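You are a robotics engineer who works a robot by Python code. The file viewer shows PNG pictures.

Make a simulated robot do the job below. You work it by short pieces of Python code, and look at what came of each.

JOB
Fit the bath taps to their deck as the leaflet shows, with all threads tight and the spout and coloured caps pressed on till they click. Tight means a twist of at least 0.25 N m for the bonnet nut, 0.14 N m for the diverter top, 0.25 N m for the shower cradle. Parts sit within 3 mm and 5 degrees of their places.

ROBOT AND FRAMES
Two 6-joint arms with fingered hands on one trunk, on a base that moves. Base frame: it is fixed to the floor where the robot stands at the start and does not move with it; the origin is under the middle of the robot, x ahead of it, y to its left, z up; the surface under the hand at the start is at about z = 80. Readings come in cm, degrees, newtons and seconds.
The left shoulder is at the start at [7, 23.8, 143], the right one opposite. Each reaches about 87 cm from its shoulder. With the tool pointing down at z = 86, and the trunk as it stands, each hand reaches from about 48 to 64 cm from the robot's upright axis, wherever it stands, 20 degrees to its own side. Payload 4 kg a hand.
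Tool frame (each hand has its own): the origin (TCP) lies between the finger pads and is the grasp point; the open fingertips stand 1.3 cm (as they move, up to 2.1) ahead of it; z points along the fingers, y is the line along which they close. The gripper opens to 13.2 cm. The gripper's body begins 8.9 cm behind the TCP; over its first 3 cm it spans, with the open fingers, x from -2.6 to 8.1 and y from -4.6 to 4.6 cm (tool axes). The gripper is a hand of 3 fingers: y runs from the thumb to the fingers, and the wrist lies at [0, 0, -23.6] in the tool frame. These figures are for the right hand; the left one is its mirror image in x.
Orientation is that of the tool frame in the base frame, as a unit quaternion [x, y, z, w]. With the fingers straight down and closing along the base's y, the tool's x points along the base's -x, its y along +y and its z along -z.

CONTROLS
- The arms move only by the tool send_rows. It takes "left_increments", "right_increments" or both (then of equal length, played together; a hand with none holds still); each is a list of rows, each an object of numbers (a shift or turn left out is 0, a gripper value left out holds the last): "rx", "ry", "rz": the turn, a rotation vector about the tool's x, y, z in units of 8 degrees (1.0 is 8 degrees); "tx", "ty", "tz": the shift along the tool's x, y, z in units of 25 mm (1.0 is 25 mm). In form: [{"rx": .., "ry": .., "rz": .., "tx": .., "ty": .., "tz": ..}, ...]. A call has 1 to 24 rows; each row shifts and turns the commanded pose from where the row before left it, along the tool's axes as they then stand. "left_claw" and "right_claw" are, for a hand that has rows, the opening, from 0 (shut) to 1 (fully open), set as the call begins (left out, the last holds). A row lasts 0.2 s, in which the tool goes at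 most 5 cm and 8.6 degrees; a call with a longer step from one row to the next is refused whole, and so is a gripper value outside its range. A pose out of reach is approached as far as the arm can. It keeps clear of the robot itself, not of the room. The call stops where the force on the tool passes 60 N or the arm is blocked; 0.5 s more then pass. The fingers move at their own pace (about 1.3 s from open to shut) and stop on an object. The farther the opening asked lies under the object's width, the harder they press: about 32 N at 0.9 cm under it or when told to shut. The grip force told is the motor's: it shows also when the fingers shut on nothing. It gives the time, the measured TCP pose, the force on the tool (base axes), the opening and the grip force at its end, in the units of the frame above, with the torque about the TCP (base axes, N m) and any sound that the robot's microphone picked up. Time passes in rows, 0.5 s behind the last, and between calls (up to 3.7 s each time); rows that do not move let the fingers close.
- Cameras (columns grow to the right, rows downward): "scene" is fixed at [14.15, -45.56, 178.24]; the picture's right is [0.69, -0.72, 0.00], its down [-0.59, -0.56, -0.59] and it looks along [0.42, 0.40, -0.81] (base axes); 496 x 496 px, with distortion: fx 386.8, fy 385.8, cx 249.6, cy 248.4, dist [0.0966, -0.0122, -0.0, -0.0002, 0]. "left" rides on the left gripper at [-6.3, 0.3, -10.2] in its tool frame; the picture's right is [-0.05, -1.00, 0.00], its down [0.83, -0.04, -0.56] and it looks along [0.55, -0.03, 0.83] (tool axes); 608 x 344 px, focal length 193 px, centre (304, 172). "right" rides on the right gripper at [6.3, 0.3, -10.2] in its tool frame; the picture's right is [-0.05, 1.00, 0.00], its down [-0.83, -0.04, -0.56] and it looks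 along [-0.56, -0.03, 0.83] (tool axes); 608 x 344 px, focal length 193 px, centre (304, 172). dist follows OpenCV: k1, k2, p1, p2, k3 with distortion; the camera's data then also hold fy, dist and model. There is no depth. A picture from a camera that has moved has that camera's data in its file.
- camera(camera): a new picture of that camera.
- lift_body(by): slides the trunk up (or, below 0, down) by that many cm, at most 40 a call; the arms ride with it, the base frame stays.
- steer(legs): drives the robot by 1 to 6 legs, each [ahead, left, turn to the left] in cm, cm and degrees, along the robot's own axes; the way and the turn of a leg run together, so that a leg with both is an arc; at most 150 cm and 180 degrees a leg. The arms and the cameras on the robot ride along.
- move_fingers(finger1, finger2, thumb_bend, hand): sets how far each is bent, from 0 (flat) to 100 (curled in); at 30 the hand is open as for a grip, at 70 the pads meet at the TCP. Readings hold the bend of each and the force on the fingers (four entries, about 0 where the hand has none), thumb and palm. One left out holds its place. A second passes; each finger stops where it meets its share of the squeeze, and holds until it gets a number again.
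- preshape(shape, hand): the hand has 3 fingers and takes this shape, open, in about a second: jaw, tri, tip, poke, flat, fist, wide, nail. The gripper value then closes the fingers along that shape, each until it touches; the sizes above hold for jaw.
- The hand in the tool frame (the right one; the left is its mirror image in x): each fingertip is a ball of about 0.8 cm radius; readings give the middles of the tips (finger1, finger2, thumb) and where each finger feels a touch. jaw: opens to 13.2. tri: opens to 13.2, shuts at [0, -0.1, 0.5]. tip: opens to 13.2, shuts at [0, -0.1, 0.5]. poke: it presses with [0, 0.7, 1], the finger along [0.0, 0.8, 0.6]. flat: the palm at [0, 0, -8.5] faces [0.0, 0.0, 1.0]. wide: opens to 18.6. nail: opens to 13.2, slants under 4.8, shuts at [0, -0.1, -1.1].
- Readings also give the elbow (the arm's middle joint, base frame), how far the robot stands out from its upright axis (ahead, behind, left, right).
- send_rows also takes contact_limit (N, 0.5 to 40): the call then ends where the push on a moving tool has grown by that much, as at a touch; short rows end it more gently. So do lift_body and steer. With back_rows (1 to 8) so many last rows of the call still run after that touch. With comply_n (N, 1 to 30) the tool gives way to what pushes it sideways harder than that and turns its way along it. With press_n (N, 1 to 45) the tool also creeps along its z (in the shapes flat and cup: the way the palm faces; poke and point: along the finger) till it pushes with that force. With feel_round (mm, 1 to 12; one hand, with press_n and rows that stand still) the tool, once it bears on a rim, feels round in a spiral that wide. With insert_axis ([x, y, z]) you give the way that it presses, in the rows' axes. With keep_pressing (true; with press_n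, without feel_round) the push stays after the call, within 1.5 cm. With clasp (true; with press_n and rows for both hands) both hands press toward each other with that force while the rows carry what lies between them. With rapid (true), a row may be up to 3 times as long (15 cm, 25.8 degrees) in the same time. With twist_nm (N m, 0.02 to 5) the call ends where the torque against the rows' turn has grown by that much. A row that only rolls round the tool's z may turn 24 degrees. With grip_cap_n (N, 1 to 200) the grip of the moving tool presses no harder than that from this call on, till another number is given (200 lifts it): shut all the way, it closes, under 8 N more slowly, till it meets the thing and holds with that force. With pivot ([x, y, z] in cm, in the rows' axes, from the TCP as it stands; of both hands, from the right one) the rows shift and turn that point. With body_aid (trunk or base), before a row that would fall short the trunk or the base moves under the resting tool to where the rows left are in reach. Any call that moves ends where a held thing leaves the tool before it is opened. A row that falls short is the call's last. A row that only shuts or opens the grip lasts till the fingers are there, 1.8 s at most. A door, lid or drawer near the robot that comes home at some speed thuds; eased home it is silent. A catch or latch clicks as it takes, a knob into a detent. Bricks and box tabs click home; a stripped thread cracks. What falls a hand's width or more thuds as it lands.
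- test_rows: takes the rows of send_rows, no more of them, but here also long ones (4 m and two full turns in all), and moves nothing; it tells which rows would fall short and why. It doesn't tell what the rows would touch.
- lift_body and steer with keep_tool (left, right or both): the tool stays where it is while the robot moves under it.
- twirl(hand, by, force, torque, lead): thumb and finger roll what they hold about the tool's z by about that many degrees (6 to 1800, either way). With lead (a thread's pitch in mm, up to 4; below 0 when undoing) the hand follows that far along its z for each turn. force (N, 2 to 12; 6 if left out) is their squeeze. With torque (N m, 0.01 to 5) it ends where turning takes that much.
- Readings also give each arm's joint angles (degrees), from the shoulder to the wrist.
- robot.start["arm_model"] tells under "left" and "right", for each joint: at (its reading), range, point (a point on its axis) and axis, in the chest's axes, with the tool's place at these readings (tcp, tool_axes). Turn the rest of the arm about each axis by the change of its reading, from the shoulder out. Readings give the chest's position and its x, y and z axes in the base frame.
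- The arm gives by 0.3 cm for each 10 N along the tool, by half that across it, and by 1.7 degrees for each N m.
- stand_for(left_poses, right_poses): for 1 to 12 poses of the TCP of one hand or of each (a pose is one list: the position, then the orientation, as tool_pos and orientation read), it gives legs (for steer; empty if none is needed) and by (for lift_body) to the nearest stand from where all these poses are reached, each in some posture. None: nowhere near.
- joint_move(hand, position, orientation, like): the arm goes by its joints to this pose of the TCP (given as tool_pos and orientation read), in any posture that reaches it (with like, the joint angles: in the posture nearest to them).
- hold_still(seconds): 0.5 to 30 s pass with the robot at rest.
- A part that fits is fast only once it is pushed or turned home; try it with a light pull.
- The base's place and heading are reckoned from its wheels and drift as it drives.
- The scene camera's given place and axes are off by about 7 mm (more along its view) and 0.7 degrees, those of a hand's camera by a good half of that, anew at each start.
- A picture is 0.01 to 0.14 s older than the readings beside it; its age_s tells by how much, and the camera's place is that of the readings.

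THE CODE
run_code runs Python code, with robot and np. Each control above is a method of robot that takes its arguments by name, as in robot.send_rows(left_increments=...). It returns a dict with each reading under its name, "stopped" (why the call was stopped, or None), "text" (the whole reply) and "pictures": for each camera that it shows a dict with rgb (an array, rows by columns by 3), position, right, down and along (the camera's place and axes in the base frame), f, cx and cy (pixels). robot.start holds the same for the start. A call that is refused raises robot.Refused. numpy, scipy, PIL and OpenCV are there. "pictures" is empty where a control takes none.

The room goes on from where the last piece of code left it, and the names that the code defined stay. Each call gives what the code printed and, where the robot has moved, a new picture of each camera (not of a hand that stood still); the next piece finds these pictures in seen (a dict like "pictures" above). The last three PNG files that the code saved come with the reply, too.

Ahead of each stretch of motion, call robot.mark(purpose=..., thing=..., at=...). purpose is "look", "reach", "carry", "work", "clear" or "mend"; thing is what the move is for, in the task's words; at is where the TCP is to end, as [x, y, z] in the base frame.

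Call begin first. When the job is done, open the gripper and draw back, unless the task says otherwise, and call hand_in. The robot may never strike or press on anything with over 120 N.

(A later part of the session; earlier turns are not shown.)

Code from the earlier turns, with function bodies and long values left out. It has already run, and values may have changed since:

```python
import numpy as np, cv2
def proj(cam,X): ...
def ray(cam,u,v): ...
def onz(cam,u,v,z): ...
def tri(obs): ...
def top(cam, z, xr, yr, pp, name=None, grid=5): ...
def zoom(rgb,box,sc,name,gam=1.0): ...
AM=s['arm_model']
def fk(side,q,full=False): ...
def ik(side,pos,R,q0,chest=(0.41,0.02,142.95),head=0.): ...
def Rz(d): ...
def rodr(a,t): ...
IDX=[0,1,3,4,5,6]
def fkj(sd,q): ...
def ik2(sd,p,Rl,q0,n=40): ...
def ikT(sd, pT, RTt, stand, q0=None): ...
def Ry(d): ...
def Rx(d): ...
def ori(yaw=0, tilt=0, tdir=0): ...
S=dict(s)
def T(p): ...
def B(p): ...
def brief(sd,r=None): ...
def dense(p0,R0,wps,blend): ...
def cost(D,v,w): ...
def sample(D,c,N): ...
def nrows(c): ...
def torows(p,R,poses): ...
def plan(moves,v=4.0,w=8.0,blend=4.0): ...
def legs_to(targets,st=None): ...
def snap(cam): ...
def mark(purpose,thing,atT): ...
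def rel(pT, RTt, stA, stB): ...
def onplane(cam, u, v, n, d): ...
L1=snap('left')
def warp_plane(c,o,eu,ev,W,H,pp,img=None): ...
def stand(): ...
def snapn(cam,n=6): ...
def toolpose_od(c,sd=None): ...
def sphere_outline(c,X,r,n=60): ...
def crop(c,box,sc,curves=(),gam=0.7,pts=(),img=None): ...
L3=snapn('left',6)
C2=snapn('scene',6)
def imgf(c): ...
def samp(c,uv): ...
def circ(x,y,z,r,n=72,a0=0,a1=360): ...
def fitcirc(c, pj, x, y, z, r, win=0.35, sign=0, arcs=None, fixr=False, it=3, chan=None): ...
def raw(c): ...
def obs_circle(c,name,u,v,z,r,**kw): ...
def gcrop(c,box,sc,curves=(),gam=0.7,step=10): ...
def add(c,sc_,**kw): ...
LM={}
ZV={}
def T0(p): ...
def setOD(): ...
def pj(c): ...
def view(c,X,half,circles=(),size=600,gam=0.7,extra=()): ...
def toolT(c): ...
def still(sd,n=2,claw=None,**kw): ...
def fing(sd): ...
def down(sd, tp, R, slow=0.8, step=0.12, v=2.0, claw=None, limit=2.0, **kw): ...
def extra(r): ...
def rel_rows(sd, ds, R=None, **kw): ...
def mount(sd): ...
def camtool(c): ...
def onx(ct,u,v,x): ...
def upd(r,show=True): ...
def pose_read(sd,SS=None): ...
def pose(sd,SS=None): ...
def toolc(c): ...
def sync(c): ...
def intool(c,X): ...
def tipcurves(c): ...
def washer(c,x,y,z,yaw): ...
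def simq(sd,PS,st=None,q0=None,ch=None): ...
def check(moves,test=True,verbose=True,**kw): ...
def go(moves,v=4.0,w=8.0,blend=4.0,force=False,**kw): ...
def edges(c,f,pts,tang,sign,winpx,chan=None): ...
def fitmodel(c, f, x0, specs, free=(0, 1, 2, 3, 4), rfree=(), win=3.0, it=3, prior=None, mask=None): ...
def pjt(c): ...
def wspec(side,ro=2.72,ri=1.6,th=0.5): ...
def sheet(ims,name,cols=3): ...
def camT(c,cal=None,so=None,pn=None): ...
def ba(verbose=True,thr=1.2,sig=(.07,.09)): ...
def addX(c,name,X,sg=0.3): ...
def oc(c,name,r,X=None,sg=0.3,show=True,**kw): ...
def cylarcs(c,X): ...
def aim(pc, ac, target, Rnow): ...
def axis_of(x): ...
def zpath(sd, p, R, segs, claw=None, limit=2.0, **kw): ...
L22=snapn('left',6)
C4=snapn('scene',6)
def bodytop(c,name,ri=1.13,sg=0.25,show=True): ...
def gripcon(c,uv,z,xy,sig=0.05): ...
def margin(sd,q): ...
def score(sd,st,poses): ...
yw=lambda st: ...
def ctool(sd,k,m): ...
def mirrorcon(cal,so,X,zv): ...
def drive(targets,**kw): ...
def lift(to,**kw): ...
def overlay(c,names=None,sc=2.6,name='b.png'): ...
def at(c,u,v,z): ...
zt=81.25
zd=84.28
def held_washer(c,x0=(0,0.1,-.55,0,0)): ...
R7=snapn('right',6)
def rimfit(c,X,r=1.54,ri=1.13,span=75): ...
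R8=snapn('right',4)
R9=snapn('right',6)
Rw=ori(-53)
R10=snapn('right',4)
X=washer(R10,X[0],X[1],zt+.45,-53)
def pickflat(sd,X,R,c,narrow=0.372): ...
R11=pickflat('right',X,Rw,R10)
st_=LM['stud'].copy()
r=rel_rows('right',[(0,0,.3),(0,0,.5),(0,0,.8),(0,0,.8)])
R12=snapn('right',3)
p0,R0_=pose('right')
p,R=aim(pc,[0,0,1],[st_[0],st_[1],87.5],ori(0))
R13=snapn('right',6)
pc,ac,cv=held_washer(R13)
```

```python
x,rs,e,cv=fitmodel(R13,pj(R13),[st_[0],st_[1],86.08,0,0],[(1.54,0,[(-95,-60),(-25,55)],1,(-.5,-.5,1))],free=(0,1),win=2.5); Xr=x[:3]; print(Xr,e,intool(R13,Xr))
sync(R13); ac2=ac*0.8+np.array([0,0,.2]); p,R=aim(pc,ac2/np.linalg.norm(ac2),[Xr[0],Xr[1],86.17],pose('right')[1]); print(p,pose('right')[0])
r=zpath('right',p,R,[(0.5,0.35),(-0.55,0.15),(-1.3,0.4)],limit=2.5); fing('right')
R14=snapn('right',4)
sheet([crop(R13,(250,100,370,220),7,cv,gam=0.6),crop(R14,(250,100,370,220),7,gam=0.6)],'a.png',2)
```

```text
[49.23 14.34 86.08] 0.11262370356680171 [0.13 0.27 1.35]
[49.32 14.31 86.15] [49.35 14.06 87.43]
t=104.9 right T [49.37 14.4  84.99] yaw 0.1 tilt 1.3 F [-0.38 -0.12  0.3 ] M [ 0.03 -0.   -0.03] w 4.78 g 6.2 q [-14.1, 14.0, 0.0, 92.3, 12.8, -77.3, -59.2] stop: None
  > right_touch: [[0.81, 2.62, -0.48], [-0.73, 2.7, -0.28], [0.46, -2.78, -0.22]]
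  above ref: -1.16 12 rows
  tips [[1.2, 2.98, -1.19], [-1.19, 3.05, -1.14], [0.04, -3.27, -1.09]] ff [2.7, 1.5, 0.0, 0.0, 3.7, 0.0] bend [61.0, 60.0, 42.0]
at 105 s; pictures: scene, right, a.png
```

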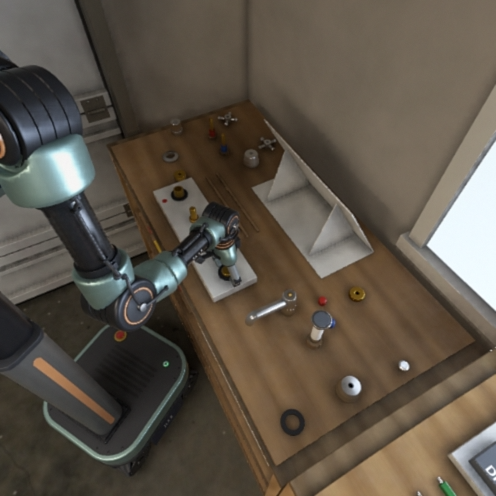

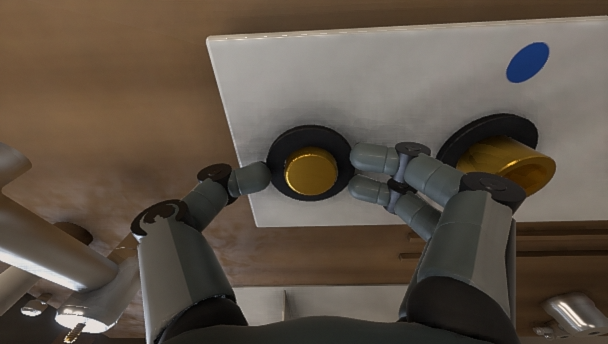

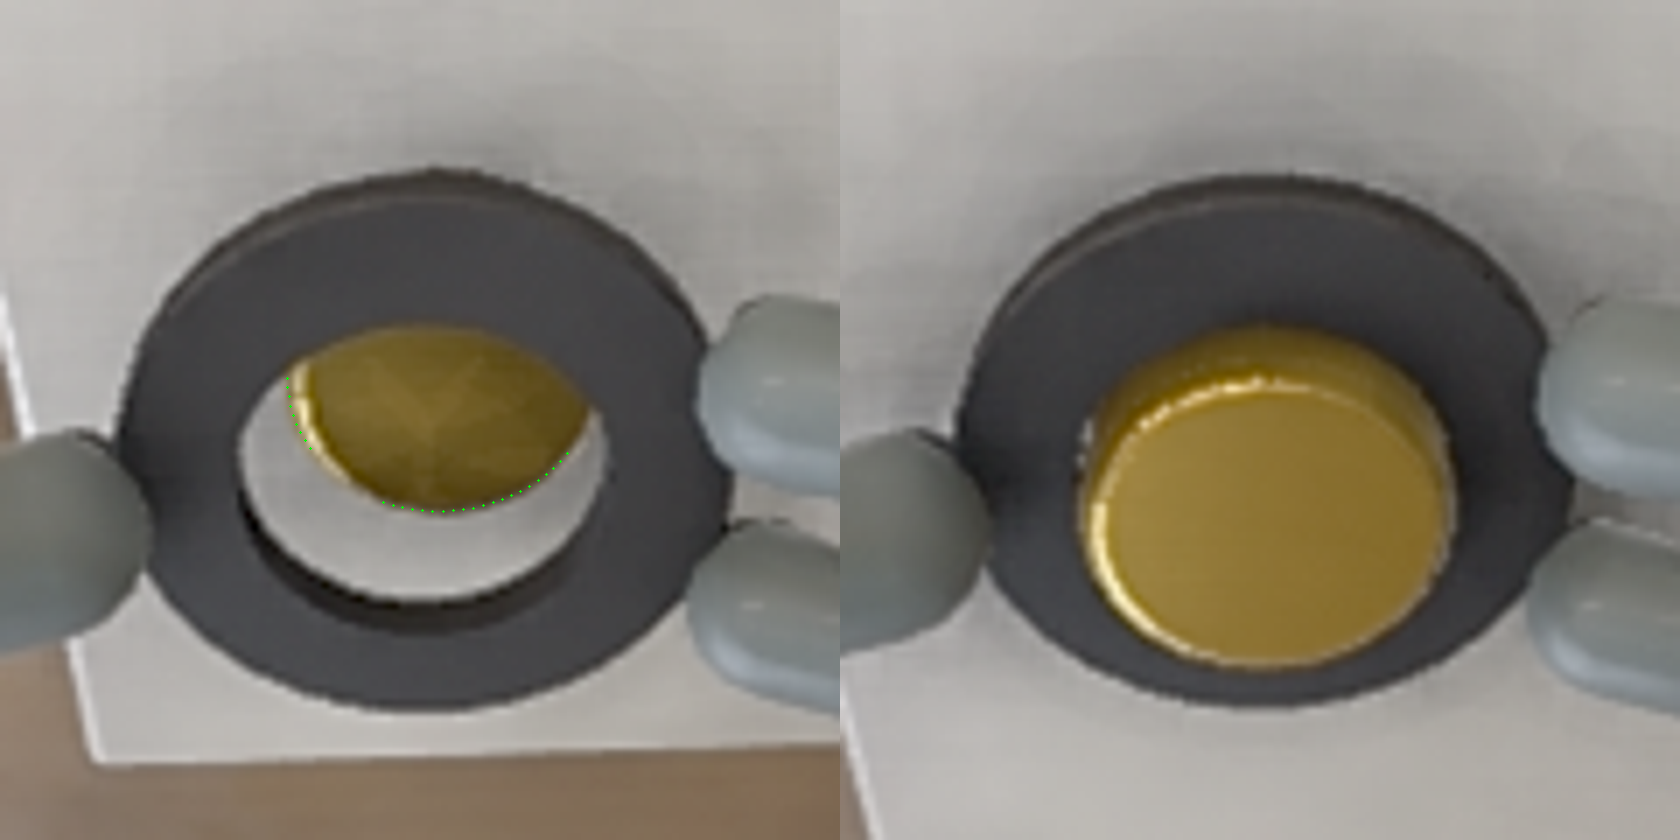

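```python
p,R=pose('right')
wA=LM['wA'].copy()+[0,.15,0]; Rw=ori(-75)
mv={'right':[(p+[0,0,6.3],ori(-8)),((48,0,91.8),ori(-40)),((47,-9,90.8),ori(-58)),((45.5,-24,86),ori(-73)),((wA[0],wA[1],83.8),Rw)]}
assert check(mv,blend=3)
mark('clear','washer on the cradle stud',(p[0],p[1],90))
r=still('right',1,claw=0.415,grip_cap_n=200)
mark('reach','washer (near right one)',(wA[0],wA[1],81.2))
go(mv,blend=3)
R15=snapn('right',4)
X=washer(R15,wA[0],wA[1],zt+.45,-75); print(X,intool(R15,X))
```

```text
right 14 rows, ik 0.02 dq 10 end [-38.  53.   0.  55.  87. -39. -32.] min [-53.  14.   0.  55.  13. -86. -59.] max [-14.  66.   0. 106.  87. -35.   8.] elbow l -21.0 -1.0 z 118.0
t=106.2 right T [49.38 14.4  84.95] yaw 0.3 tilt 1.4 F [0.16 0.15 0.1 ] M [-0.02  0.03  0.04] w 5.39 g 0.0 q [-14.1, 13.9, 0.0, 92.2, 12.8, -77.2, -59.3] stop: None
t=109.6 right T [ 44.7  -26.8   84.03] yaw -75.2 tilt 0.3 F [ 0.19  0.06 -0.3 ] M [ 0.04 -0.02  0.01] w 5.4 g 0.0 q [-40.8, 53.9, 0.0, 57.2, 87.6, -37.5, -30.0] stop: None
washer [ 44.86 -26.98  81.7 ] 2.74 0.012 [ 44.88 -26.88  81.7 ] 1.579 0.014
[ 44.87 -26.93  81.7 ] [-0.08  0.11  2.31]
at 110 s; pictures: scene, right
```

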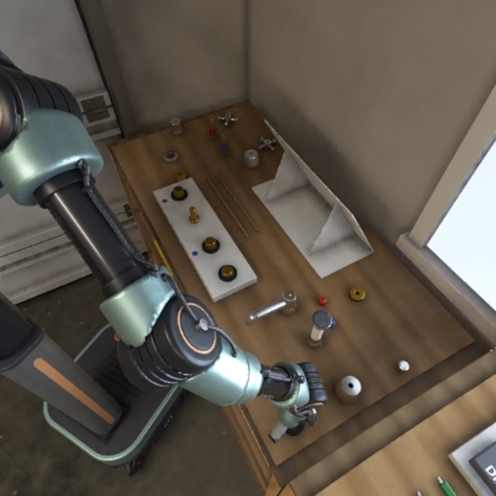

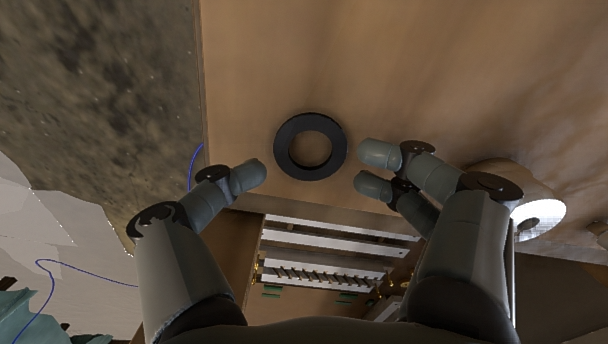

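```python
R16=pickflat('right',X,Rw,R15)
sheet([crop(c,(220,110,400,220),5,gam=0.6) for c in (R15,R16)],'a.png',2)
tips=np.array(S['right_fingertips'])
if S['right_gripper_width']<5.08 and tips[:,2].mean()<-0.93:
    mark('carry','washer onto the spout spigot',(49.46,37.41,84.9))
    r=rel_rows('right',[(0,0,.3),(0,0,.5),(0,0,.8),(0,0,.8)]); fing('right')
    if not r['stopped']:
        R17=snapn('right',3); pc,ac,cv=held_washer(R17)
```

```text
t=111.9 right T [ 44.82 -26.86  81.47] yaw -75.2 tilt 0.3 F [ 0.02 -0.41 -1.1 ] M [-0.04 -0.01 -0.01] w 5.43 g 0.1 q [-32.1, 49.0, 0.0, 47.8, 84.7, -39.6, -36.6] stop: stopped in row 7 (right hand): the force on the tool changed by as much as was asked; the commanded pose now lies on the row's line, as far along as the tool got
t=114.1 right T [ 44.59 -26.84  81.51] yaw -75.2 tilt 0.3 F [0.26 0.18 0.1 ] M [-0.02  0.    0.01] w 4.75 g 1.3 q [-32.5, 49.0, 0.0, 48.4, 84.6, -39.4, -36.1] stop: None
  > right_touch: [-, -, [-0.3, -2.72, -0.32]]
  tips [[1.17, 3.06, -1.09], [-1.16, 3.13, -0.94], [0.02, -3.24, -1.1]] ff [0.1, 0.3, 0.0, 0.0, 0.3, 0.1] bend [60.0, 59.0, 42.0]
t=115.5 right T [ 44.82 -26.86  81.06] yaw -75.1 tilt 0.1 F [0.19 0.06 8.6 ] M [ 0.01 -0.06  0.  ] w 4.5 g 0.7 q [-30.0, 48.1, 0.0, 45.4, 84.3, -40.3, -38.3] stop: None
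  > right_touch: [[0.85, 2.55, -0.68], [-0.97, 2.75, -0.57], [-0.23, -2.59, -0.63]]
  tips [[1.17, 3.06, -1.09], [-1.23, 3.22, -1.23], [-0.04, -3.24, -1.24]] ff [1.6, 3.2, 0.0, 0.0, 3.5, 0.0] bend [60.0, 60.0, 42.0]
[0.0, -0.23, 5.67]
t=116.3 right T [ 44.83 -26.85  81.04] yaw -75.1 tilt 0.1 F [ 0.15 -0.48  7.4 ] M [-0.05 -0.05 -0.01] w 4.52 g 6.4 q [-30.1, 48.1, 0.0, 45.5, 84.3, -40.2, -38.2] stop: None
  > right_touch: [[0.75, 2.5, -0.42], [-0.94, 2.69, -0.64], [-0.19, -2.67, -0.72]]
  tips [[1.17, 3.06, -1.09], [-1.27, 3.11, -1.22], [-0.04, -3.24, -1.24]] ff [2.9, 5.1, 0.0, 0.1, 6.6, 0.0] bend [60.0, 60.0, 42.0]
t=117.6 right T [ 44.66 -26.85  83.35] yaw -75.1 tilt 0.2 F [-0.49  0.9  -1.3 ] M [0.05 0.01 0.02] w 4.77 g 6.1 q [-37.9, 52.4, 0.0, 54.5, 86.4, -38.8, -31.7] stop: None
  > right_touch: [[0.81, 2.74, -0.4], [-0.9, 2.69, -0.42], [-0.19, -2.63, -0.39]]
  tips [[1.17, 3.06, -1.09], [-1.15, 3.09, -1.09], [-0.04, -3.24, -1.24]] ff [2.2, 2.3, 0.1, 0.0, 4.2, 0.0] bend [60.0, 59.0, 42.0]
held washer [ 0.06  0.18 -0.52  0.14  1.01] 0.09 bottom [ 0.07  0.18 -0.07]
at 118 s; pictures: scene, right, a.png
```

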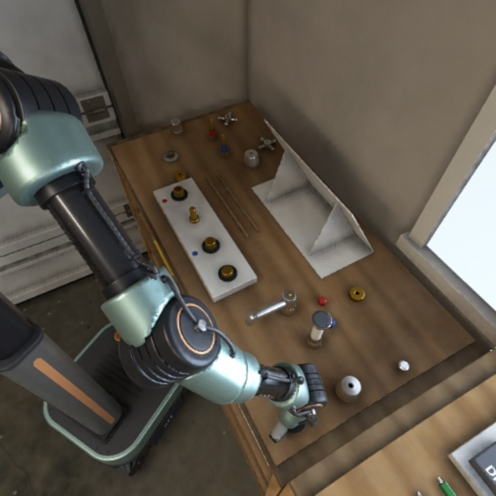

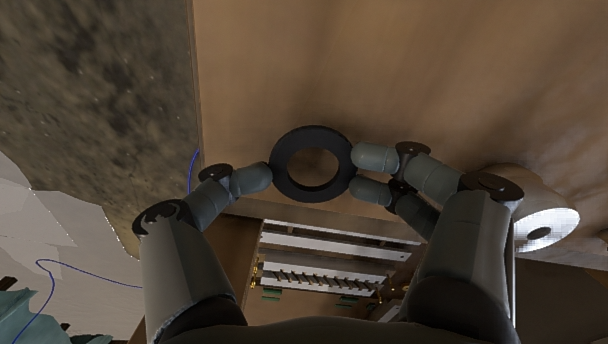

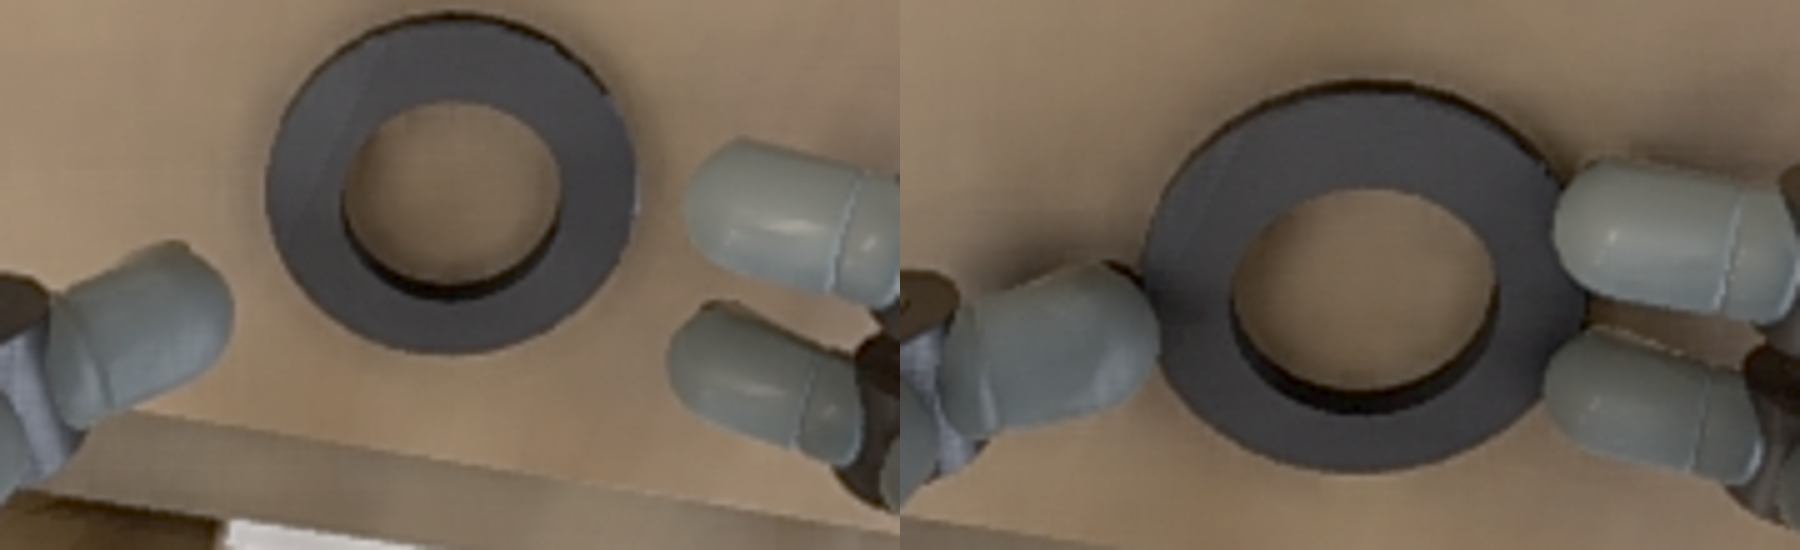

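```python
L23=snapn('left',3)
print([at(L23,u,v,0) for u,v in [(290,3),(240,55),(5,262),(60,215)]])
print([at(C4,u,v,0) for u,v in [(50,291),(146,253)]])
print('wall/frame junction',at(L3,452/2.6,131/2.6,80),at(L3,283/2.6,295/2.6,80),at(L3,600/2.6,0,80),at(C2,123.5,138,80))
zoom(L23['rgb'],(0,0,608,344),2.6,'a.png',0.7)
print('bluecart',at(L3,541,160,82.3),'redcart',at(L3,541,63,82.3),'rosette',at(L22,70,28,82.3),'cradle',tri([(camT(L3),393.5,20),(camT(L1),76.5,155.5),(camT(C2),175.7,122.3)]))
def elbow(sd,st,q):
    Rc=Rz(st[2]); return Rc@fkj(sd,q)[3][2]+[st[0],st[1],st[3]]
def margin(sd,q):
    rg=np.array(AM[sd]['range'])[IDX]; m=np.minimum(q[IDX]-rg[:,0],rg[:,1]-q[IDX]); m[1]=q[1]+9; m[2]=min(m[2],q[3]-20); m[5]=99
    return min(m.min(),80-q[1],abs(q[5])-20)
def best_over_z(sd,st3,poses,zs=(149,143,137,131,125,119)):
    b=None
    for cz in zs:
        m=score(sd,(*st3,cz),poses).min()
        if b is None or m>b[0]: b=(round(m),cz)
    return b
res=[]
R_=ori(0)
for L in (34,40,46):
  for h in (-30,-40,-50,-60):
    st3=(4.5,L,h); R=ori(h+40); row=[]
    for nm,ps in [('red',[(73.6,74.2,86),(73.6,74.2,92)]),('blue',[(73.5,64,86),(73.5,64,92)]),('hot',[(49.5,49.4,86),(49.5,49.4,97)]),('cold',[(49.4,25.4,86),(49.4,25.4,97)]),('nutL',[(54,60.3,82),(54,60.3,90)]),('ros',[(54.9,71,82),(54.9,71,88)]),('shL',[(79.8,54.7,84),(79.8,54.7,90)]),('h1',[(83.3,80,83),(83.3,80,88)]),('h2',[(89.4,59.4,83),(89.4,59.4,88)])]:
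        row.append('%s%s'%(nm,best_over_z('left',st3,[(p,R) for p in ps])))
    print(st3,' '.join(row))
```

```text
[array([17.18, 96.4 ,  0.  ]), array([-14.65,  94.3 ,   0.  ]), array([-340.23,   95.05,    0.  ]), array([-216.22,   94.02,   -0.  ])]
[array([-14.4 ,  98.21,   0.  ]), array([36.35, 97.15,  0.  ])]
wall/frame junction [48.03 91.17 80.  ] [37.5 91.1 80. ] [54.66 91.   80.  ] [43.84 91.52 80.  ]
bluecart [73.82 63.96 82.3 ] redcart [73.39 74.61 82.3 ] rosette [55.35 71.22 82.3 ] cradle (array([63.14, 83.78, 85.56]), [np.float64(0.03012866415620179), np.float64(0.08102836322602178), np.float64(0.08522021529528588)])
(4.5, 34, -30) red(16, 137) blue(26, 137) hot(25, 149) cold(-7, 149) nutL(35, 149) ros(27, 149) shL(19, 131) h1(-25, 119) h2(-24, 119)
(4.5, 34, -40) red(2, 137) blue(19, 143) hot(19, 149) cold(6, 149) nutL(19, 149) ros(17, 149) shL(23, 131) h1(-24, 119) h2(-23, 119)
(4.5, 34, -50) red(-21, 143) blue(0, 143) hot(-25, 149) cold(15, 149) nutL(-24, 149) ros(0, 149) shL(13, 137) h1(-23, 119) h2(-22, 119)
(4.5, 34, -60) red(-24, 143) blue(-21, 149) hot(-28, 149) cold(25, 149) nutL(-39, 137) ros(-49, 119) shL(-9, 143) h1(-26, 119) h2(-21, 119)
(4.5, 40, -30) red(26, 137) blue(23, 143) hot(16, 149) cold(-13, 149) nutL(35, 149) ros(33, 149) shL(18, 131) h1(-23, 119) h2(-24, 119)
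(4.5, 40, -40) red(17, 143) blue(25, 143) hot(25, 149) cold(-2, 149) nutL(29, 149) ros(20, 149) shL(19, 131) h1(-21, 119) h2(-22, 119)
(4.5, 40, -50) red(2, 143) blue(16, 149) hot(11, 149) cold(11, 149) nutL(9, 149) ros(2, 149) shL(19, 137) h1(-21, 119) h2(-20, 119)
(4.5, 40, -60) red(-24, 149) blue(12, 149) hot(-28, 143) cold(17, 149) nutL(-35, 131) ros(-45, 119) shL(12, 143) h1(-21, 119) h2(-2, 119)
(4.5, 46, -30) red(24, 137) blue(26, 143) hot(12, 149) cold(-24, 149) nutL(27, 149) ros(40, 149) shL(16, 131) h1(-20, 119) h2(-24, 119)
(4.5, 46, -40) red(21, 143) blue(32, 143) hot(18, 149) cold(-8, 149) nutL(38, 149) ros(27, 149) shL(17, 137) h1(13, 119) h2(-22, 119)
(4.5, 46, -50) red(4, 149) blue(24, 149) hot(23, 149) cold(4, 149) nutL(22, 149) ros(9, 149) shL(27, 137) h1(0, 125) h2(5, 119)
(4.5, 46, -60) red(-4, 149) blue(13, 149) hot(-22, 149) cold(14, 149) nutL(0, 149) ros(-40, 125) shL(17, 143) h1(-22, 125) h2(2, 119)
at 118 s; pictures: a.png
```

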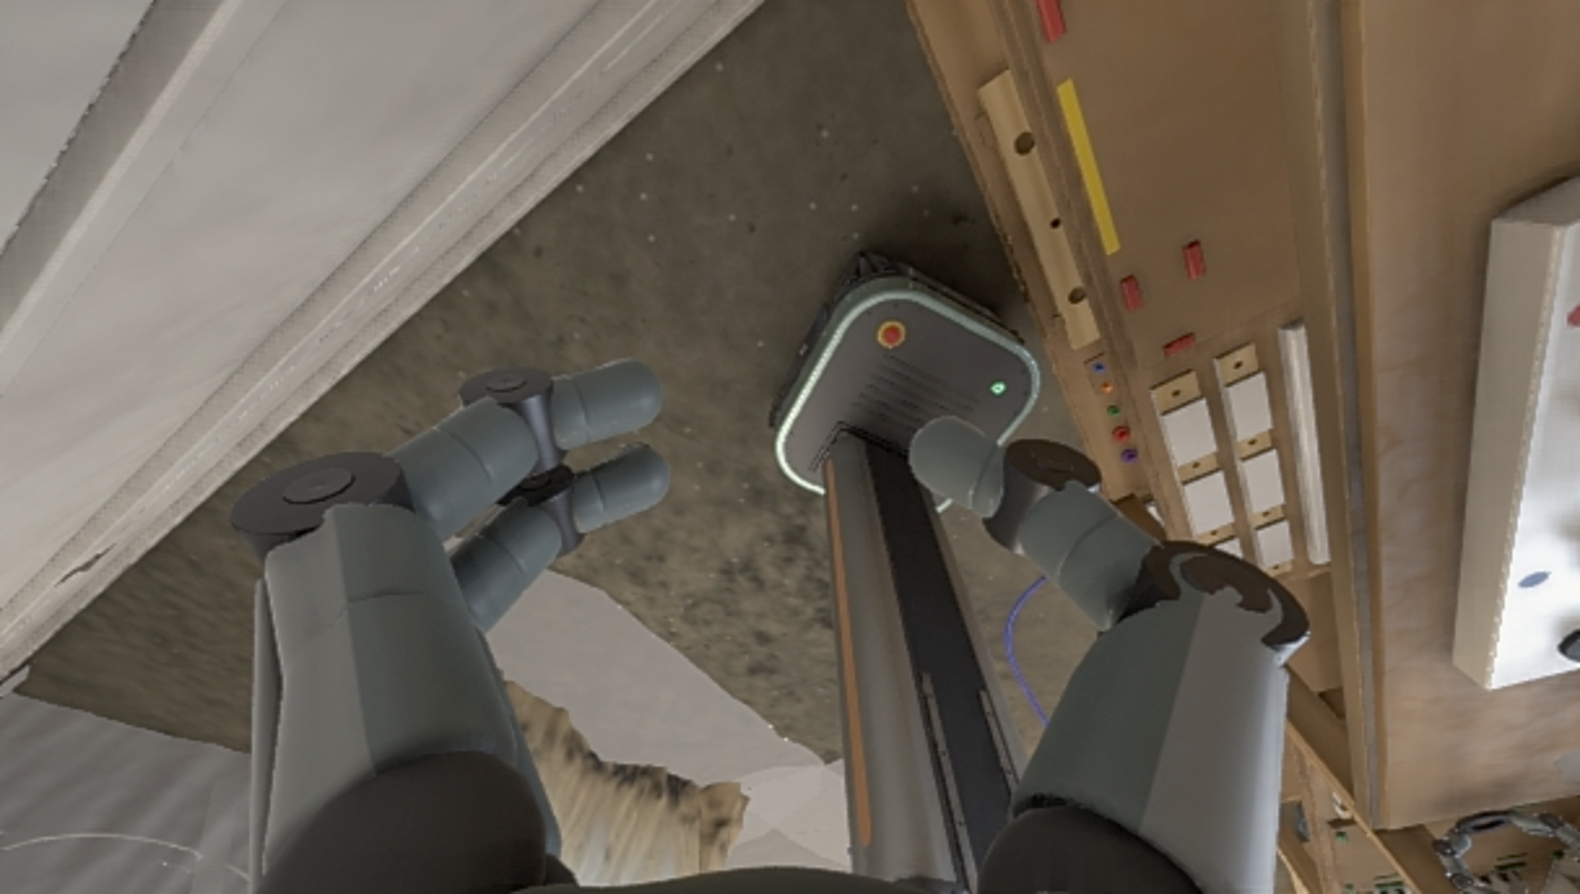

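```python
ST2=(4.3,31,38); sp=LM['spig'].copy()
p0,R0_=pose('right')
pe,Re=rel((sp[0],sp[1],92.3),ori(15),stand(),ST2); print(pe)
mv={'right':[((45.6,-23.5,86.3),ori(-73)),((47,-9,91),ori(-58)),((48,0,92),ori(-40)),(pe,Re)]}
assert check(mv,v=3.2,blend=3)
go(mv,v=3.2,blend=3)
drive([ST2]); brief('right'); brief('left'); fing('right')
R18=snapn('right',6); pc,ac,cv=held_washer(R18)
overlay(R18,['spig','cold','hot','stud','bluedot','reddot','dNL','dFL'])
```

```text
[49.8  25.92 92.3 ]
right 19 rows, ik 0.01 dq 10 end [ -4.  -2.   0.  98.  -2. -94. -67.] min [-53.  -2.   0.  54.  -2. -94. -67.] max [ -4.  67.   0. 108.  86. -35.   9.] elbow l -21.0 10.0 z 117.0
t=122.5 right T [49.93 25.82 92.29] yaw 7.1 tilt 0.1 F [0.32 0.31 0.1 ] M [-0.03  0.01  0.  ] w 4.76 g 5.8 q [-4.4, -1.7, 0.0, 98.3, -1.6, -93.9, -67.1] stop: None
  > right_touch: [[0.71, 2.66, -0.34], [-0.75, 2.59, -0.28], [-0.33, -2.53, -0.3]]
stand [  4.69  31.15  38.08 148.92] stop: None
  > right_touch: [[0.76, 2.67, -0.32], [-0.71, 2.71, -0.28], [-0.36, -2.5, -0.27]]
t=124.1 right T [49.57 37.62 92.27] yaw 15.0 tilt 0.2 F [-0.18  0.57  0.5 ] M [ 0.01  0.01 -0.01] w 4.76 g 5.9 q [-4.3, -1.7, 0.0, 98.3, -1.6, -93.9, -67.1] stop: None
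t=124.1 left T [ 4.14 79.96 99.88] yaw 61.3 tilt 0.1 F [-0.08  0.6   0.2 ] M [-0.03  0.   -0.03] w 5.7 g 0.1 q [-27.6, 51.1, 0.0, 120.2, 43.7, -83.1, 136.4] stop: None
  tips [[1.17, 3.06, -1.09], [-1.15, 3.09, -1.09], [-0.04, -3.24, -1.24]] ff [2.0, 2.0, 0.0, 0.0, 3.8, 0.0] bend [60.0, 59.0, 42.0]
held washer [ 0.    0.16 -0.4  -0.3  -0.14] 0.11 bottom [0.   0.17 0.05]
at 124 s; pictures: scene, right, left, b.png
```

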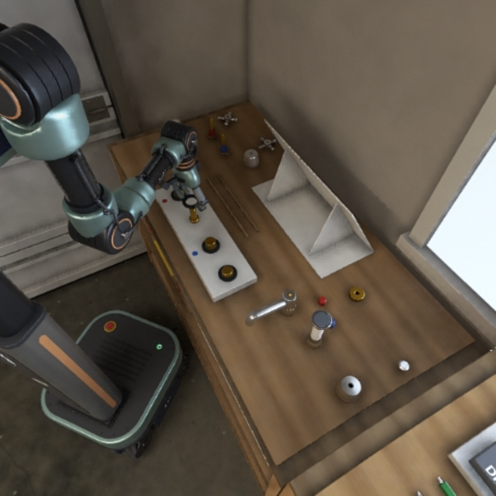

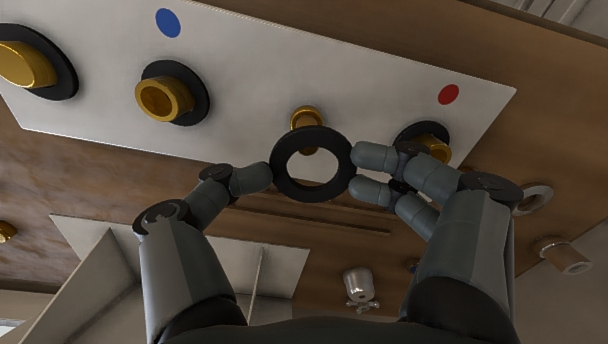

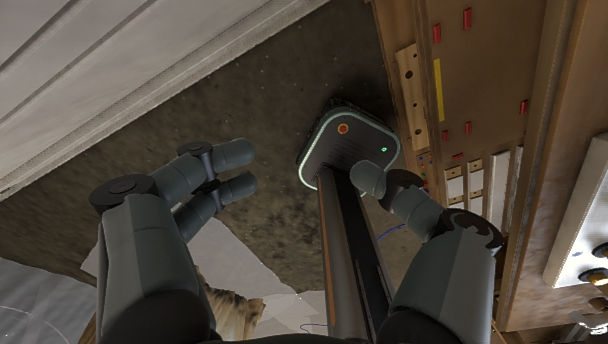

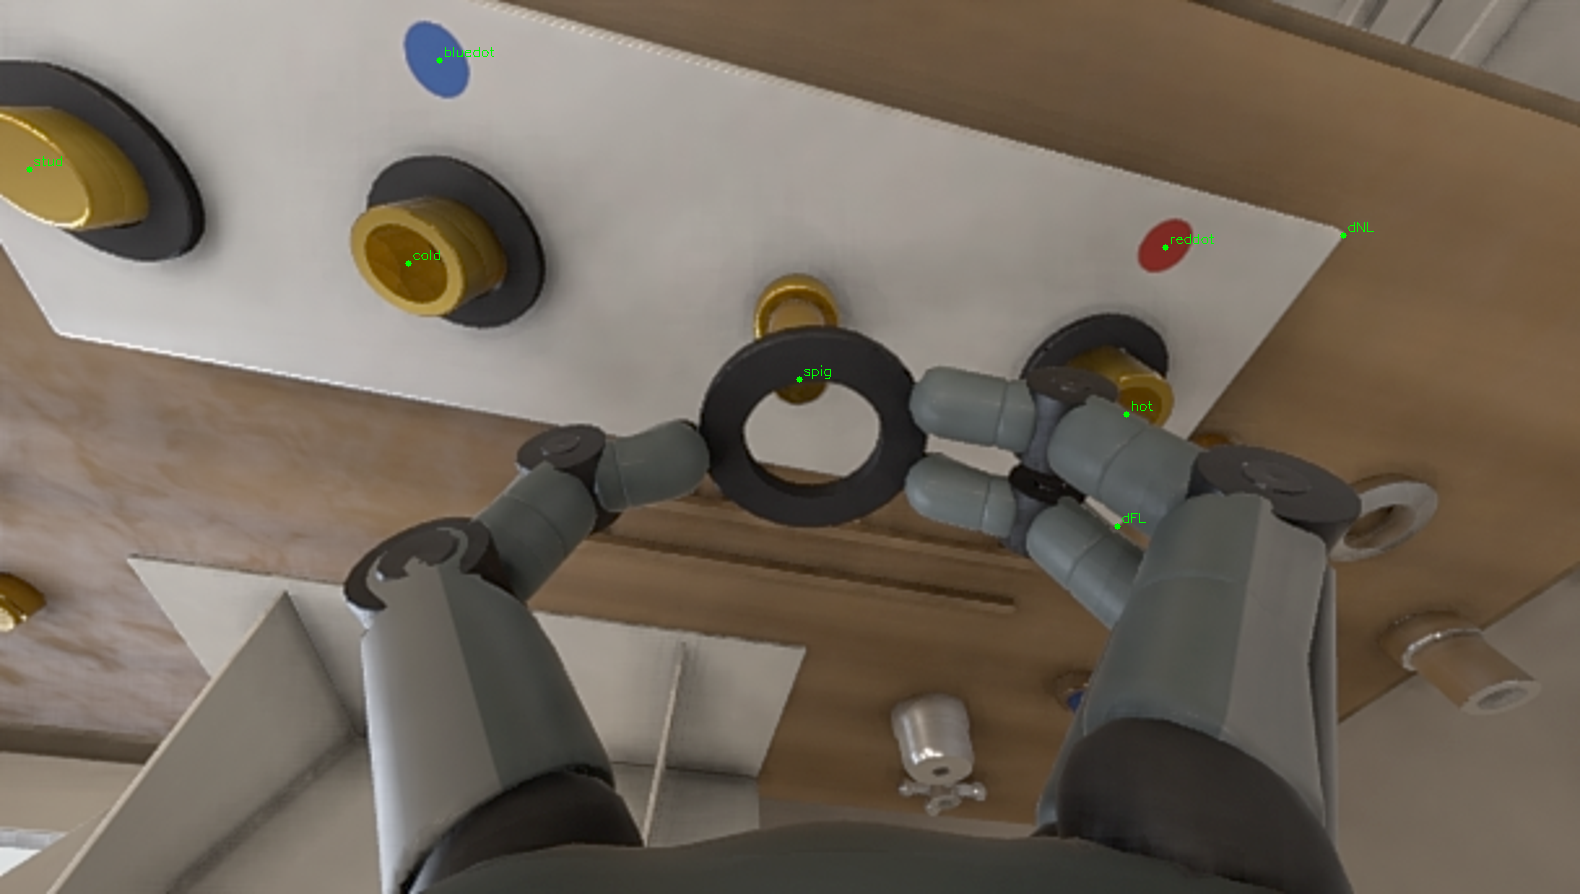

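```python
ims=[]
def regdeck(c,dots=('bluedot','reddot'),bodies=()):
    for n in dots: oc(c,n,.87,sign=1,chan=(1,.5,0) if n=='bluedot' else (0,1,1),sg=.2,win=.45)
    for n in bodies: bodytop(c,n)
regdeck(R18,bodies=('cold',)); regdeck(R13,dots=('bluedot',)); regdeck(R7,dots=('bluedot',)); regdeck(R8,dots=('bluedot',)); regdeck(R14,dots=('bluedot',))
addX(R7,'cold',[49.49,25.42,87.21],.4); addX(R13,'stud',[49.23,14.34,86.17],.5)
x,rs,e,cv=fitmodel(R14,pj(R14),[49.25,14.4,86.1,0,0],[(1.5,0,[(-100,100)],-1,(1,1,0))],free=(0,1),rfree=(0,),win=3); print(x,rs,e); addX(R14,'stud',[x[0],x[1],86.17],.5)
add(R18,2.6,sNL=(806,648),sNR=(129,556),shL=(940,771))
ba(thr=1.5)
for n in 'hot spig cold stud bluedot reddot'.split(): print(n,LM[n])
sp=LM['spig'].copy(); zd=ZV['deck']
x,rs,e,cv=fitmodel(R18,pj(R18),[sp[0],sp[1],zd,0,0],[(1.54,0,[(105,285)],1,(-.5,-.5,1)),(0.9,sp[2]-zd-.25,[(-50,70)],1,(-.5,-.5,1))],free=(0,1),rfree=(0,),win=2.5); print(x,rs,e,intool(R18,x[:3]))
ims.append(view(R18,sp-[0,0,3],36,[],300,extra=cv)); sheet(ims,'a.png',4)
```

```text
52 bluedot [44.21 25.42 84.28] d [ 0.02 -0.07] r 0.89 e 0.004
52 reddot [44.31 49.46 84.28] d [-0.02 -0.01] r 0.88 e 0.005
52 cold [49.43 25.35 87.21] 1.149 0.006
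46 bluedot [44.09 25.42 84.28] d [-0.09 -0.08] r 0.90 e 0.003
36 bluedot [44.16 25.42 84.28] d [-0.03 -0.07] r 0.90 e 0.004
37 bluedot [44.14 25.31 84.28] d [-0.04 -0.18] r 0.90 e 0.003
47 bluedot [44.01 25.43 84.28] d [-0.18 -0.07] r 0.89 e 0.003
[49.15 14.5  86.1   0.    0.  ] [1.53] 0.19504268212682002
rms px 0.41 it 7
left [ 0.13 -0.1  -0.11  0.33 -0.26 -0.22] +- [0.06 0.05 0.07 0.1  0.08 0.07]
right [-0.43 -0.06 -0.49  0.1   0.02 -0.13] +- [0.06 0.05 0.07 0.1  0.08 0.08]
scene [-0.31 -0.04 -1.03 -0.41 -0.05  0.01] +- [0.29 0.3  0.17 0.14 0.14 0.11]
stand 2 [ 0.   -0.05  0.01]
stand 3 [-0.1   0.01 -0.06]
{'body': (87.28, 0.06), 'cap': (82.42, 0.16), 'deck': (84.31, 0.06), 'div': (83.48, 0.13), 'h': (83.28, 0.23), 'nut': (82.8, 0.06), 'pTL': (107.6, 0.17), 'pin': (91.2, 0.1), 'redtip': (89.59, 0.32), 'sh': (85.51, 0.1), 'spig': (89.75, 0.07), 'stud': (86.22, 0.08), 'table': (81.22, 0.05)}
  out 3 dFLb [ 1.59 -0.41]
  out 2 stud [-0.39  1.53]
  out 7 hot [1.61 0.59]
  out 1 dNR [1.37 0.94]
  out 4 tNR [1.02 1.85]
hot [49.56 49.45 87.28]
spig [49.48 37.42 89.75]
cold [49.38 25.42 87.28]
stud [49.29 14.46 86.22]
bluedot [44.17 25.47 84.31]
reddot [44.34 49.48 84.31]
[49.46 37.47 84.31  0.    0.  ] [1.48 0.9 ] 0.30841212447798305 [ 0.22 -0.07  8.  ]
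at 124 s; pictures: a.png
```

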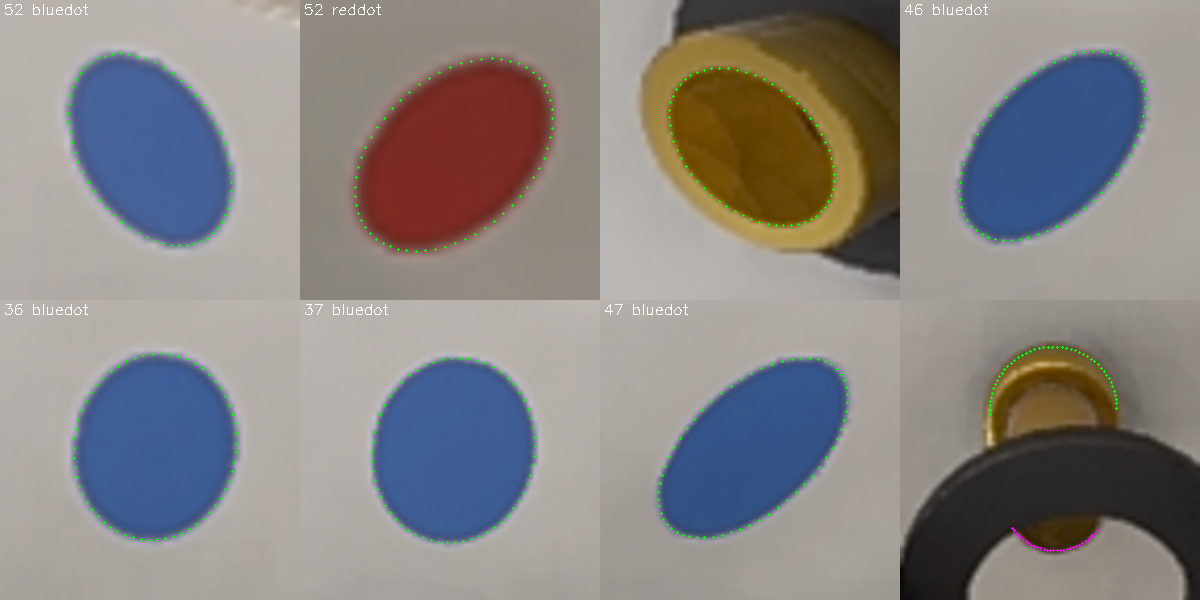

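```python
sp=np.array([49.47,37.44,89.75]); zc=85.4
pc,ac,cv=held_washer(R18); sync(R18); p,R=aim(pc,ac,[sp[0],sp[1],zc],pose('right')[1])
r=zpath('right',p,R,[(5.0,1.0),(0.8,1.5)],limit=0)
R19=snapn('right',6); pc,ac,cv=held_washer(R19)
x,rs,e,cv2_=fitmodel(R19,pj(R19),[sp[0],sp[1],sp[2],0,0],[(0.76,0,[(0,358)],0)],free=(0,1),rfree=(0,),win=3); print(x,rs,e)
sheet([crop(R19,(240,100,390,250),7,cv2_+[pj(R19)(circ(sp[0],sp[1],zc,1.53)),pj(R19)(circ(sp[0],sp[1],zc,0.92))],gam=0.6)],'a.png',2)
```

```text
held washer [ 0.02  0.19 -0.42 -0.25 -0.16] 0.11 bottom [0.02 0.19 0.03]
t=125.5 right T [49.39 37.07 86.18] yaw 14.8 tilt 0.1 F [0.21 0.69 0.9 ] M [ 0.    0.   -0.02] w 4.76 g 6.3 q [-3.7, -1.2, 0.0, 86.5, -1.1, -82.8, -66.8] stop: None
  > right_touch: [[0.76, 2.7, -0.25], [-0.68, 2.71, -0.27], [-0.19, -2.7, -0.23]]
  above ref: 0.75 5 rows
held washer [ 0.07  0.18 -0.59 -2.3   0.93] 0.15 bottom [ 0.07  0.2  -0.14]
[49.43 37.49 89.75  0.    0.  ] [0.79] 0.171933149714289
at 125 s; pictures: scene, right, a.png
```

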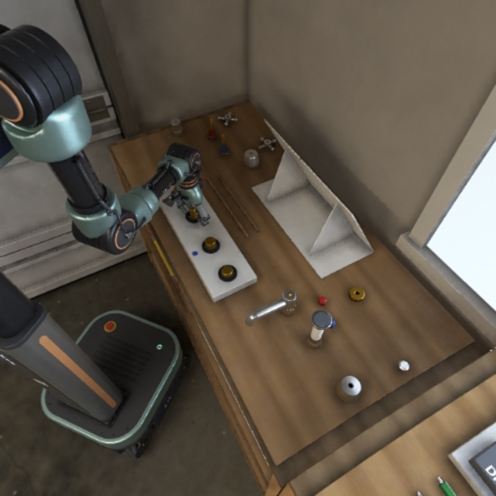

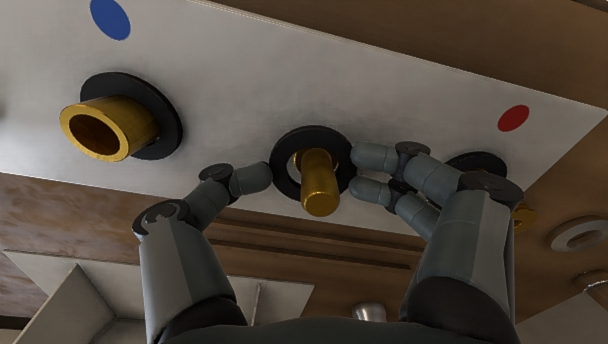

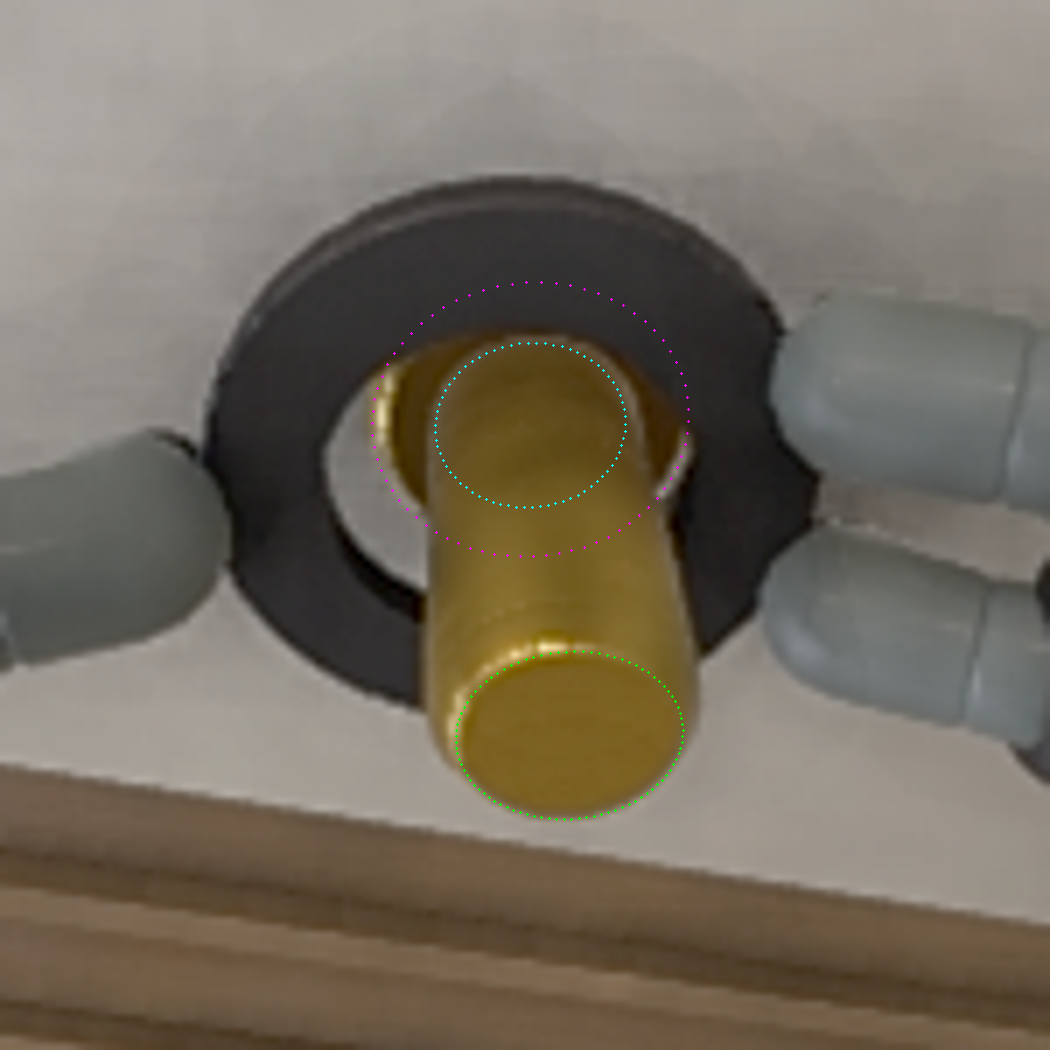

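```python
pc,ac,cv=held_washer(R18); sync(R19); print(intool(R19,[49.45,37.48,zc]))
p,R=aim(pc,[0,0,1],[49.45,37.48,zc],pose('right')[1])
r=zpath('right',p,R,[(0.4,0.25),(-0.62,0.15)],limit=2.5); fing('right')
R20=snapn('right',4)
sheet([crop(R20,(240,100,390,250),6,gam=0.6)],'a.png',2)
```

```text
held washer [ 0.01  0.18 -0.42 -0.25 -0.16] 0.11 bottom [0.01 0.19 0.03]
[-0.06  0.48  0.81]
t=127.6 right T [49.4  37.27 85.29] yaw 14.8 tilt 0.1 F [-0.07 -0.44  1.1 ] M [-0.03 -0.02 -0.01] w 4.28 g 6.4 q [-2.7, -1.5, 0.0, 83.6, -1.4, -80.9, -66.7] stop: stopped in row 8 (right hand): the force on the tool changed by as much as was asked; the commanded pose now lies on the row's line, as far along as the tool got
  > right_touch: [[0.81, 2.73, -0.39], -, [-0.31, -2.48, -0.42]]
  above ref: -0.14 9 rows
  tips [[1.17, 3.06, -1.09], [-1.24, 2.69, -1.19], [0.02, -3.12, -1.21]] ff [4.4, 0.0, 0.0, 0.1, 5.2, 0.0] bend [60.0, 63.0, 42.0]
at 128 s; pictures: scene, right, a.png
```

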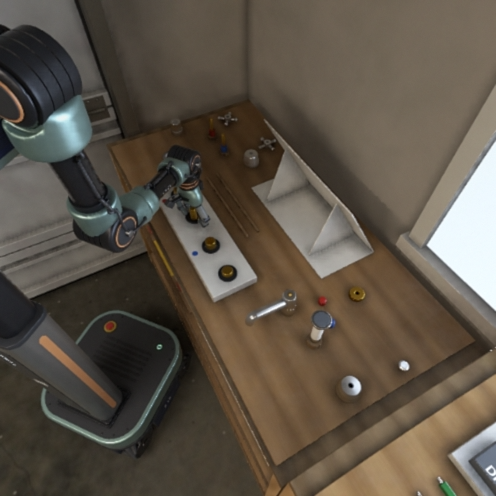

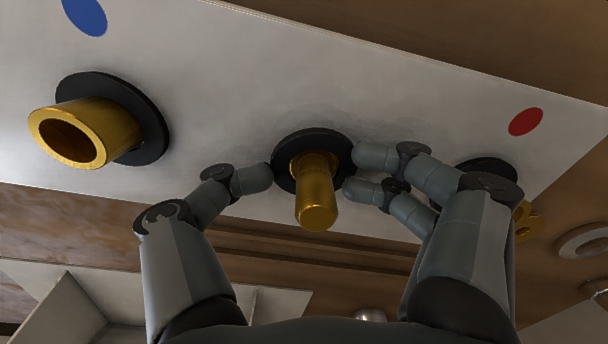

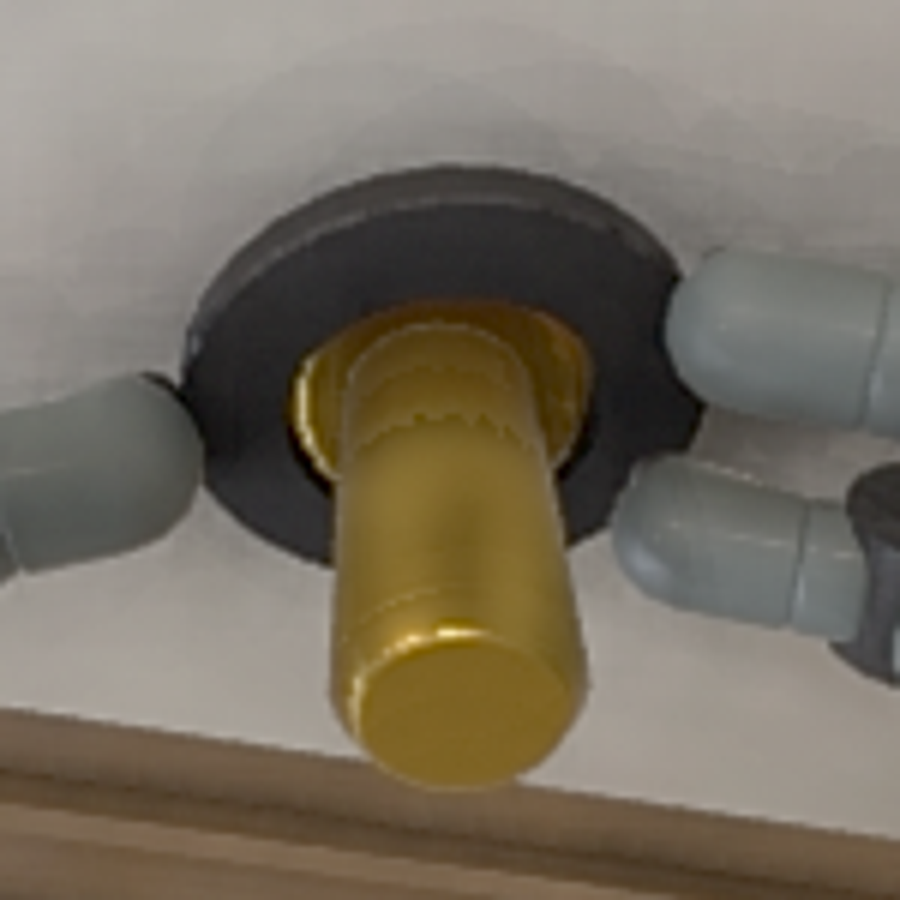

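```python
p,R=pose('right'); p2=p+R@np.array([0.16,0,0]); p2[2]=p[2]
r=zpath('right',p2,R,[(0.02,0.09),(-0.55,0.14)],limit=3.5); fing('right')
R21=snapn('right',4)
sheet([crop(R21,(240,100,390,250),6,gam=0.6)],'a.png',2)
```

```text
t=129.4 right T [49.23 37.25 84.67] yaw 14.8 tilt 0.2 F [-0.08 -2.12  1.  ] M [ 0.01 -0.03  0.01] w 4.25 g 6.2 q [-2.7, -1.6, 0.0, 82.7, -1.5, -79.9, -66.7] stop: None
  > right_touch: [[0.86, 2.64, -0.39], [-0.71, 2.15, -0.38], [-0.31, -2.67, -0.44]]
  above ref: -0.62 7 rows
  tips [[1.17, 3.06, -1.09], [-1.24, 2.69, -1.19], [0.02, -3.12, -1.21]] ff [3.5, 0.3, 0.1, 0.1, 6.0, 0.1] bend [60.0, 63.0, 42.0]
at 129 s; pictures: scene, right, a.png
```

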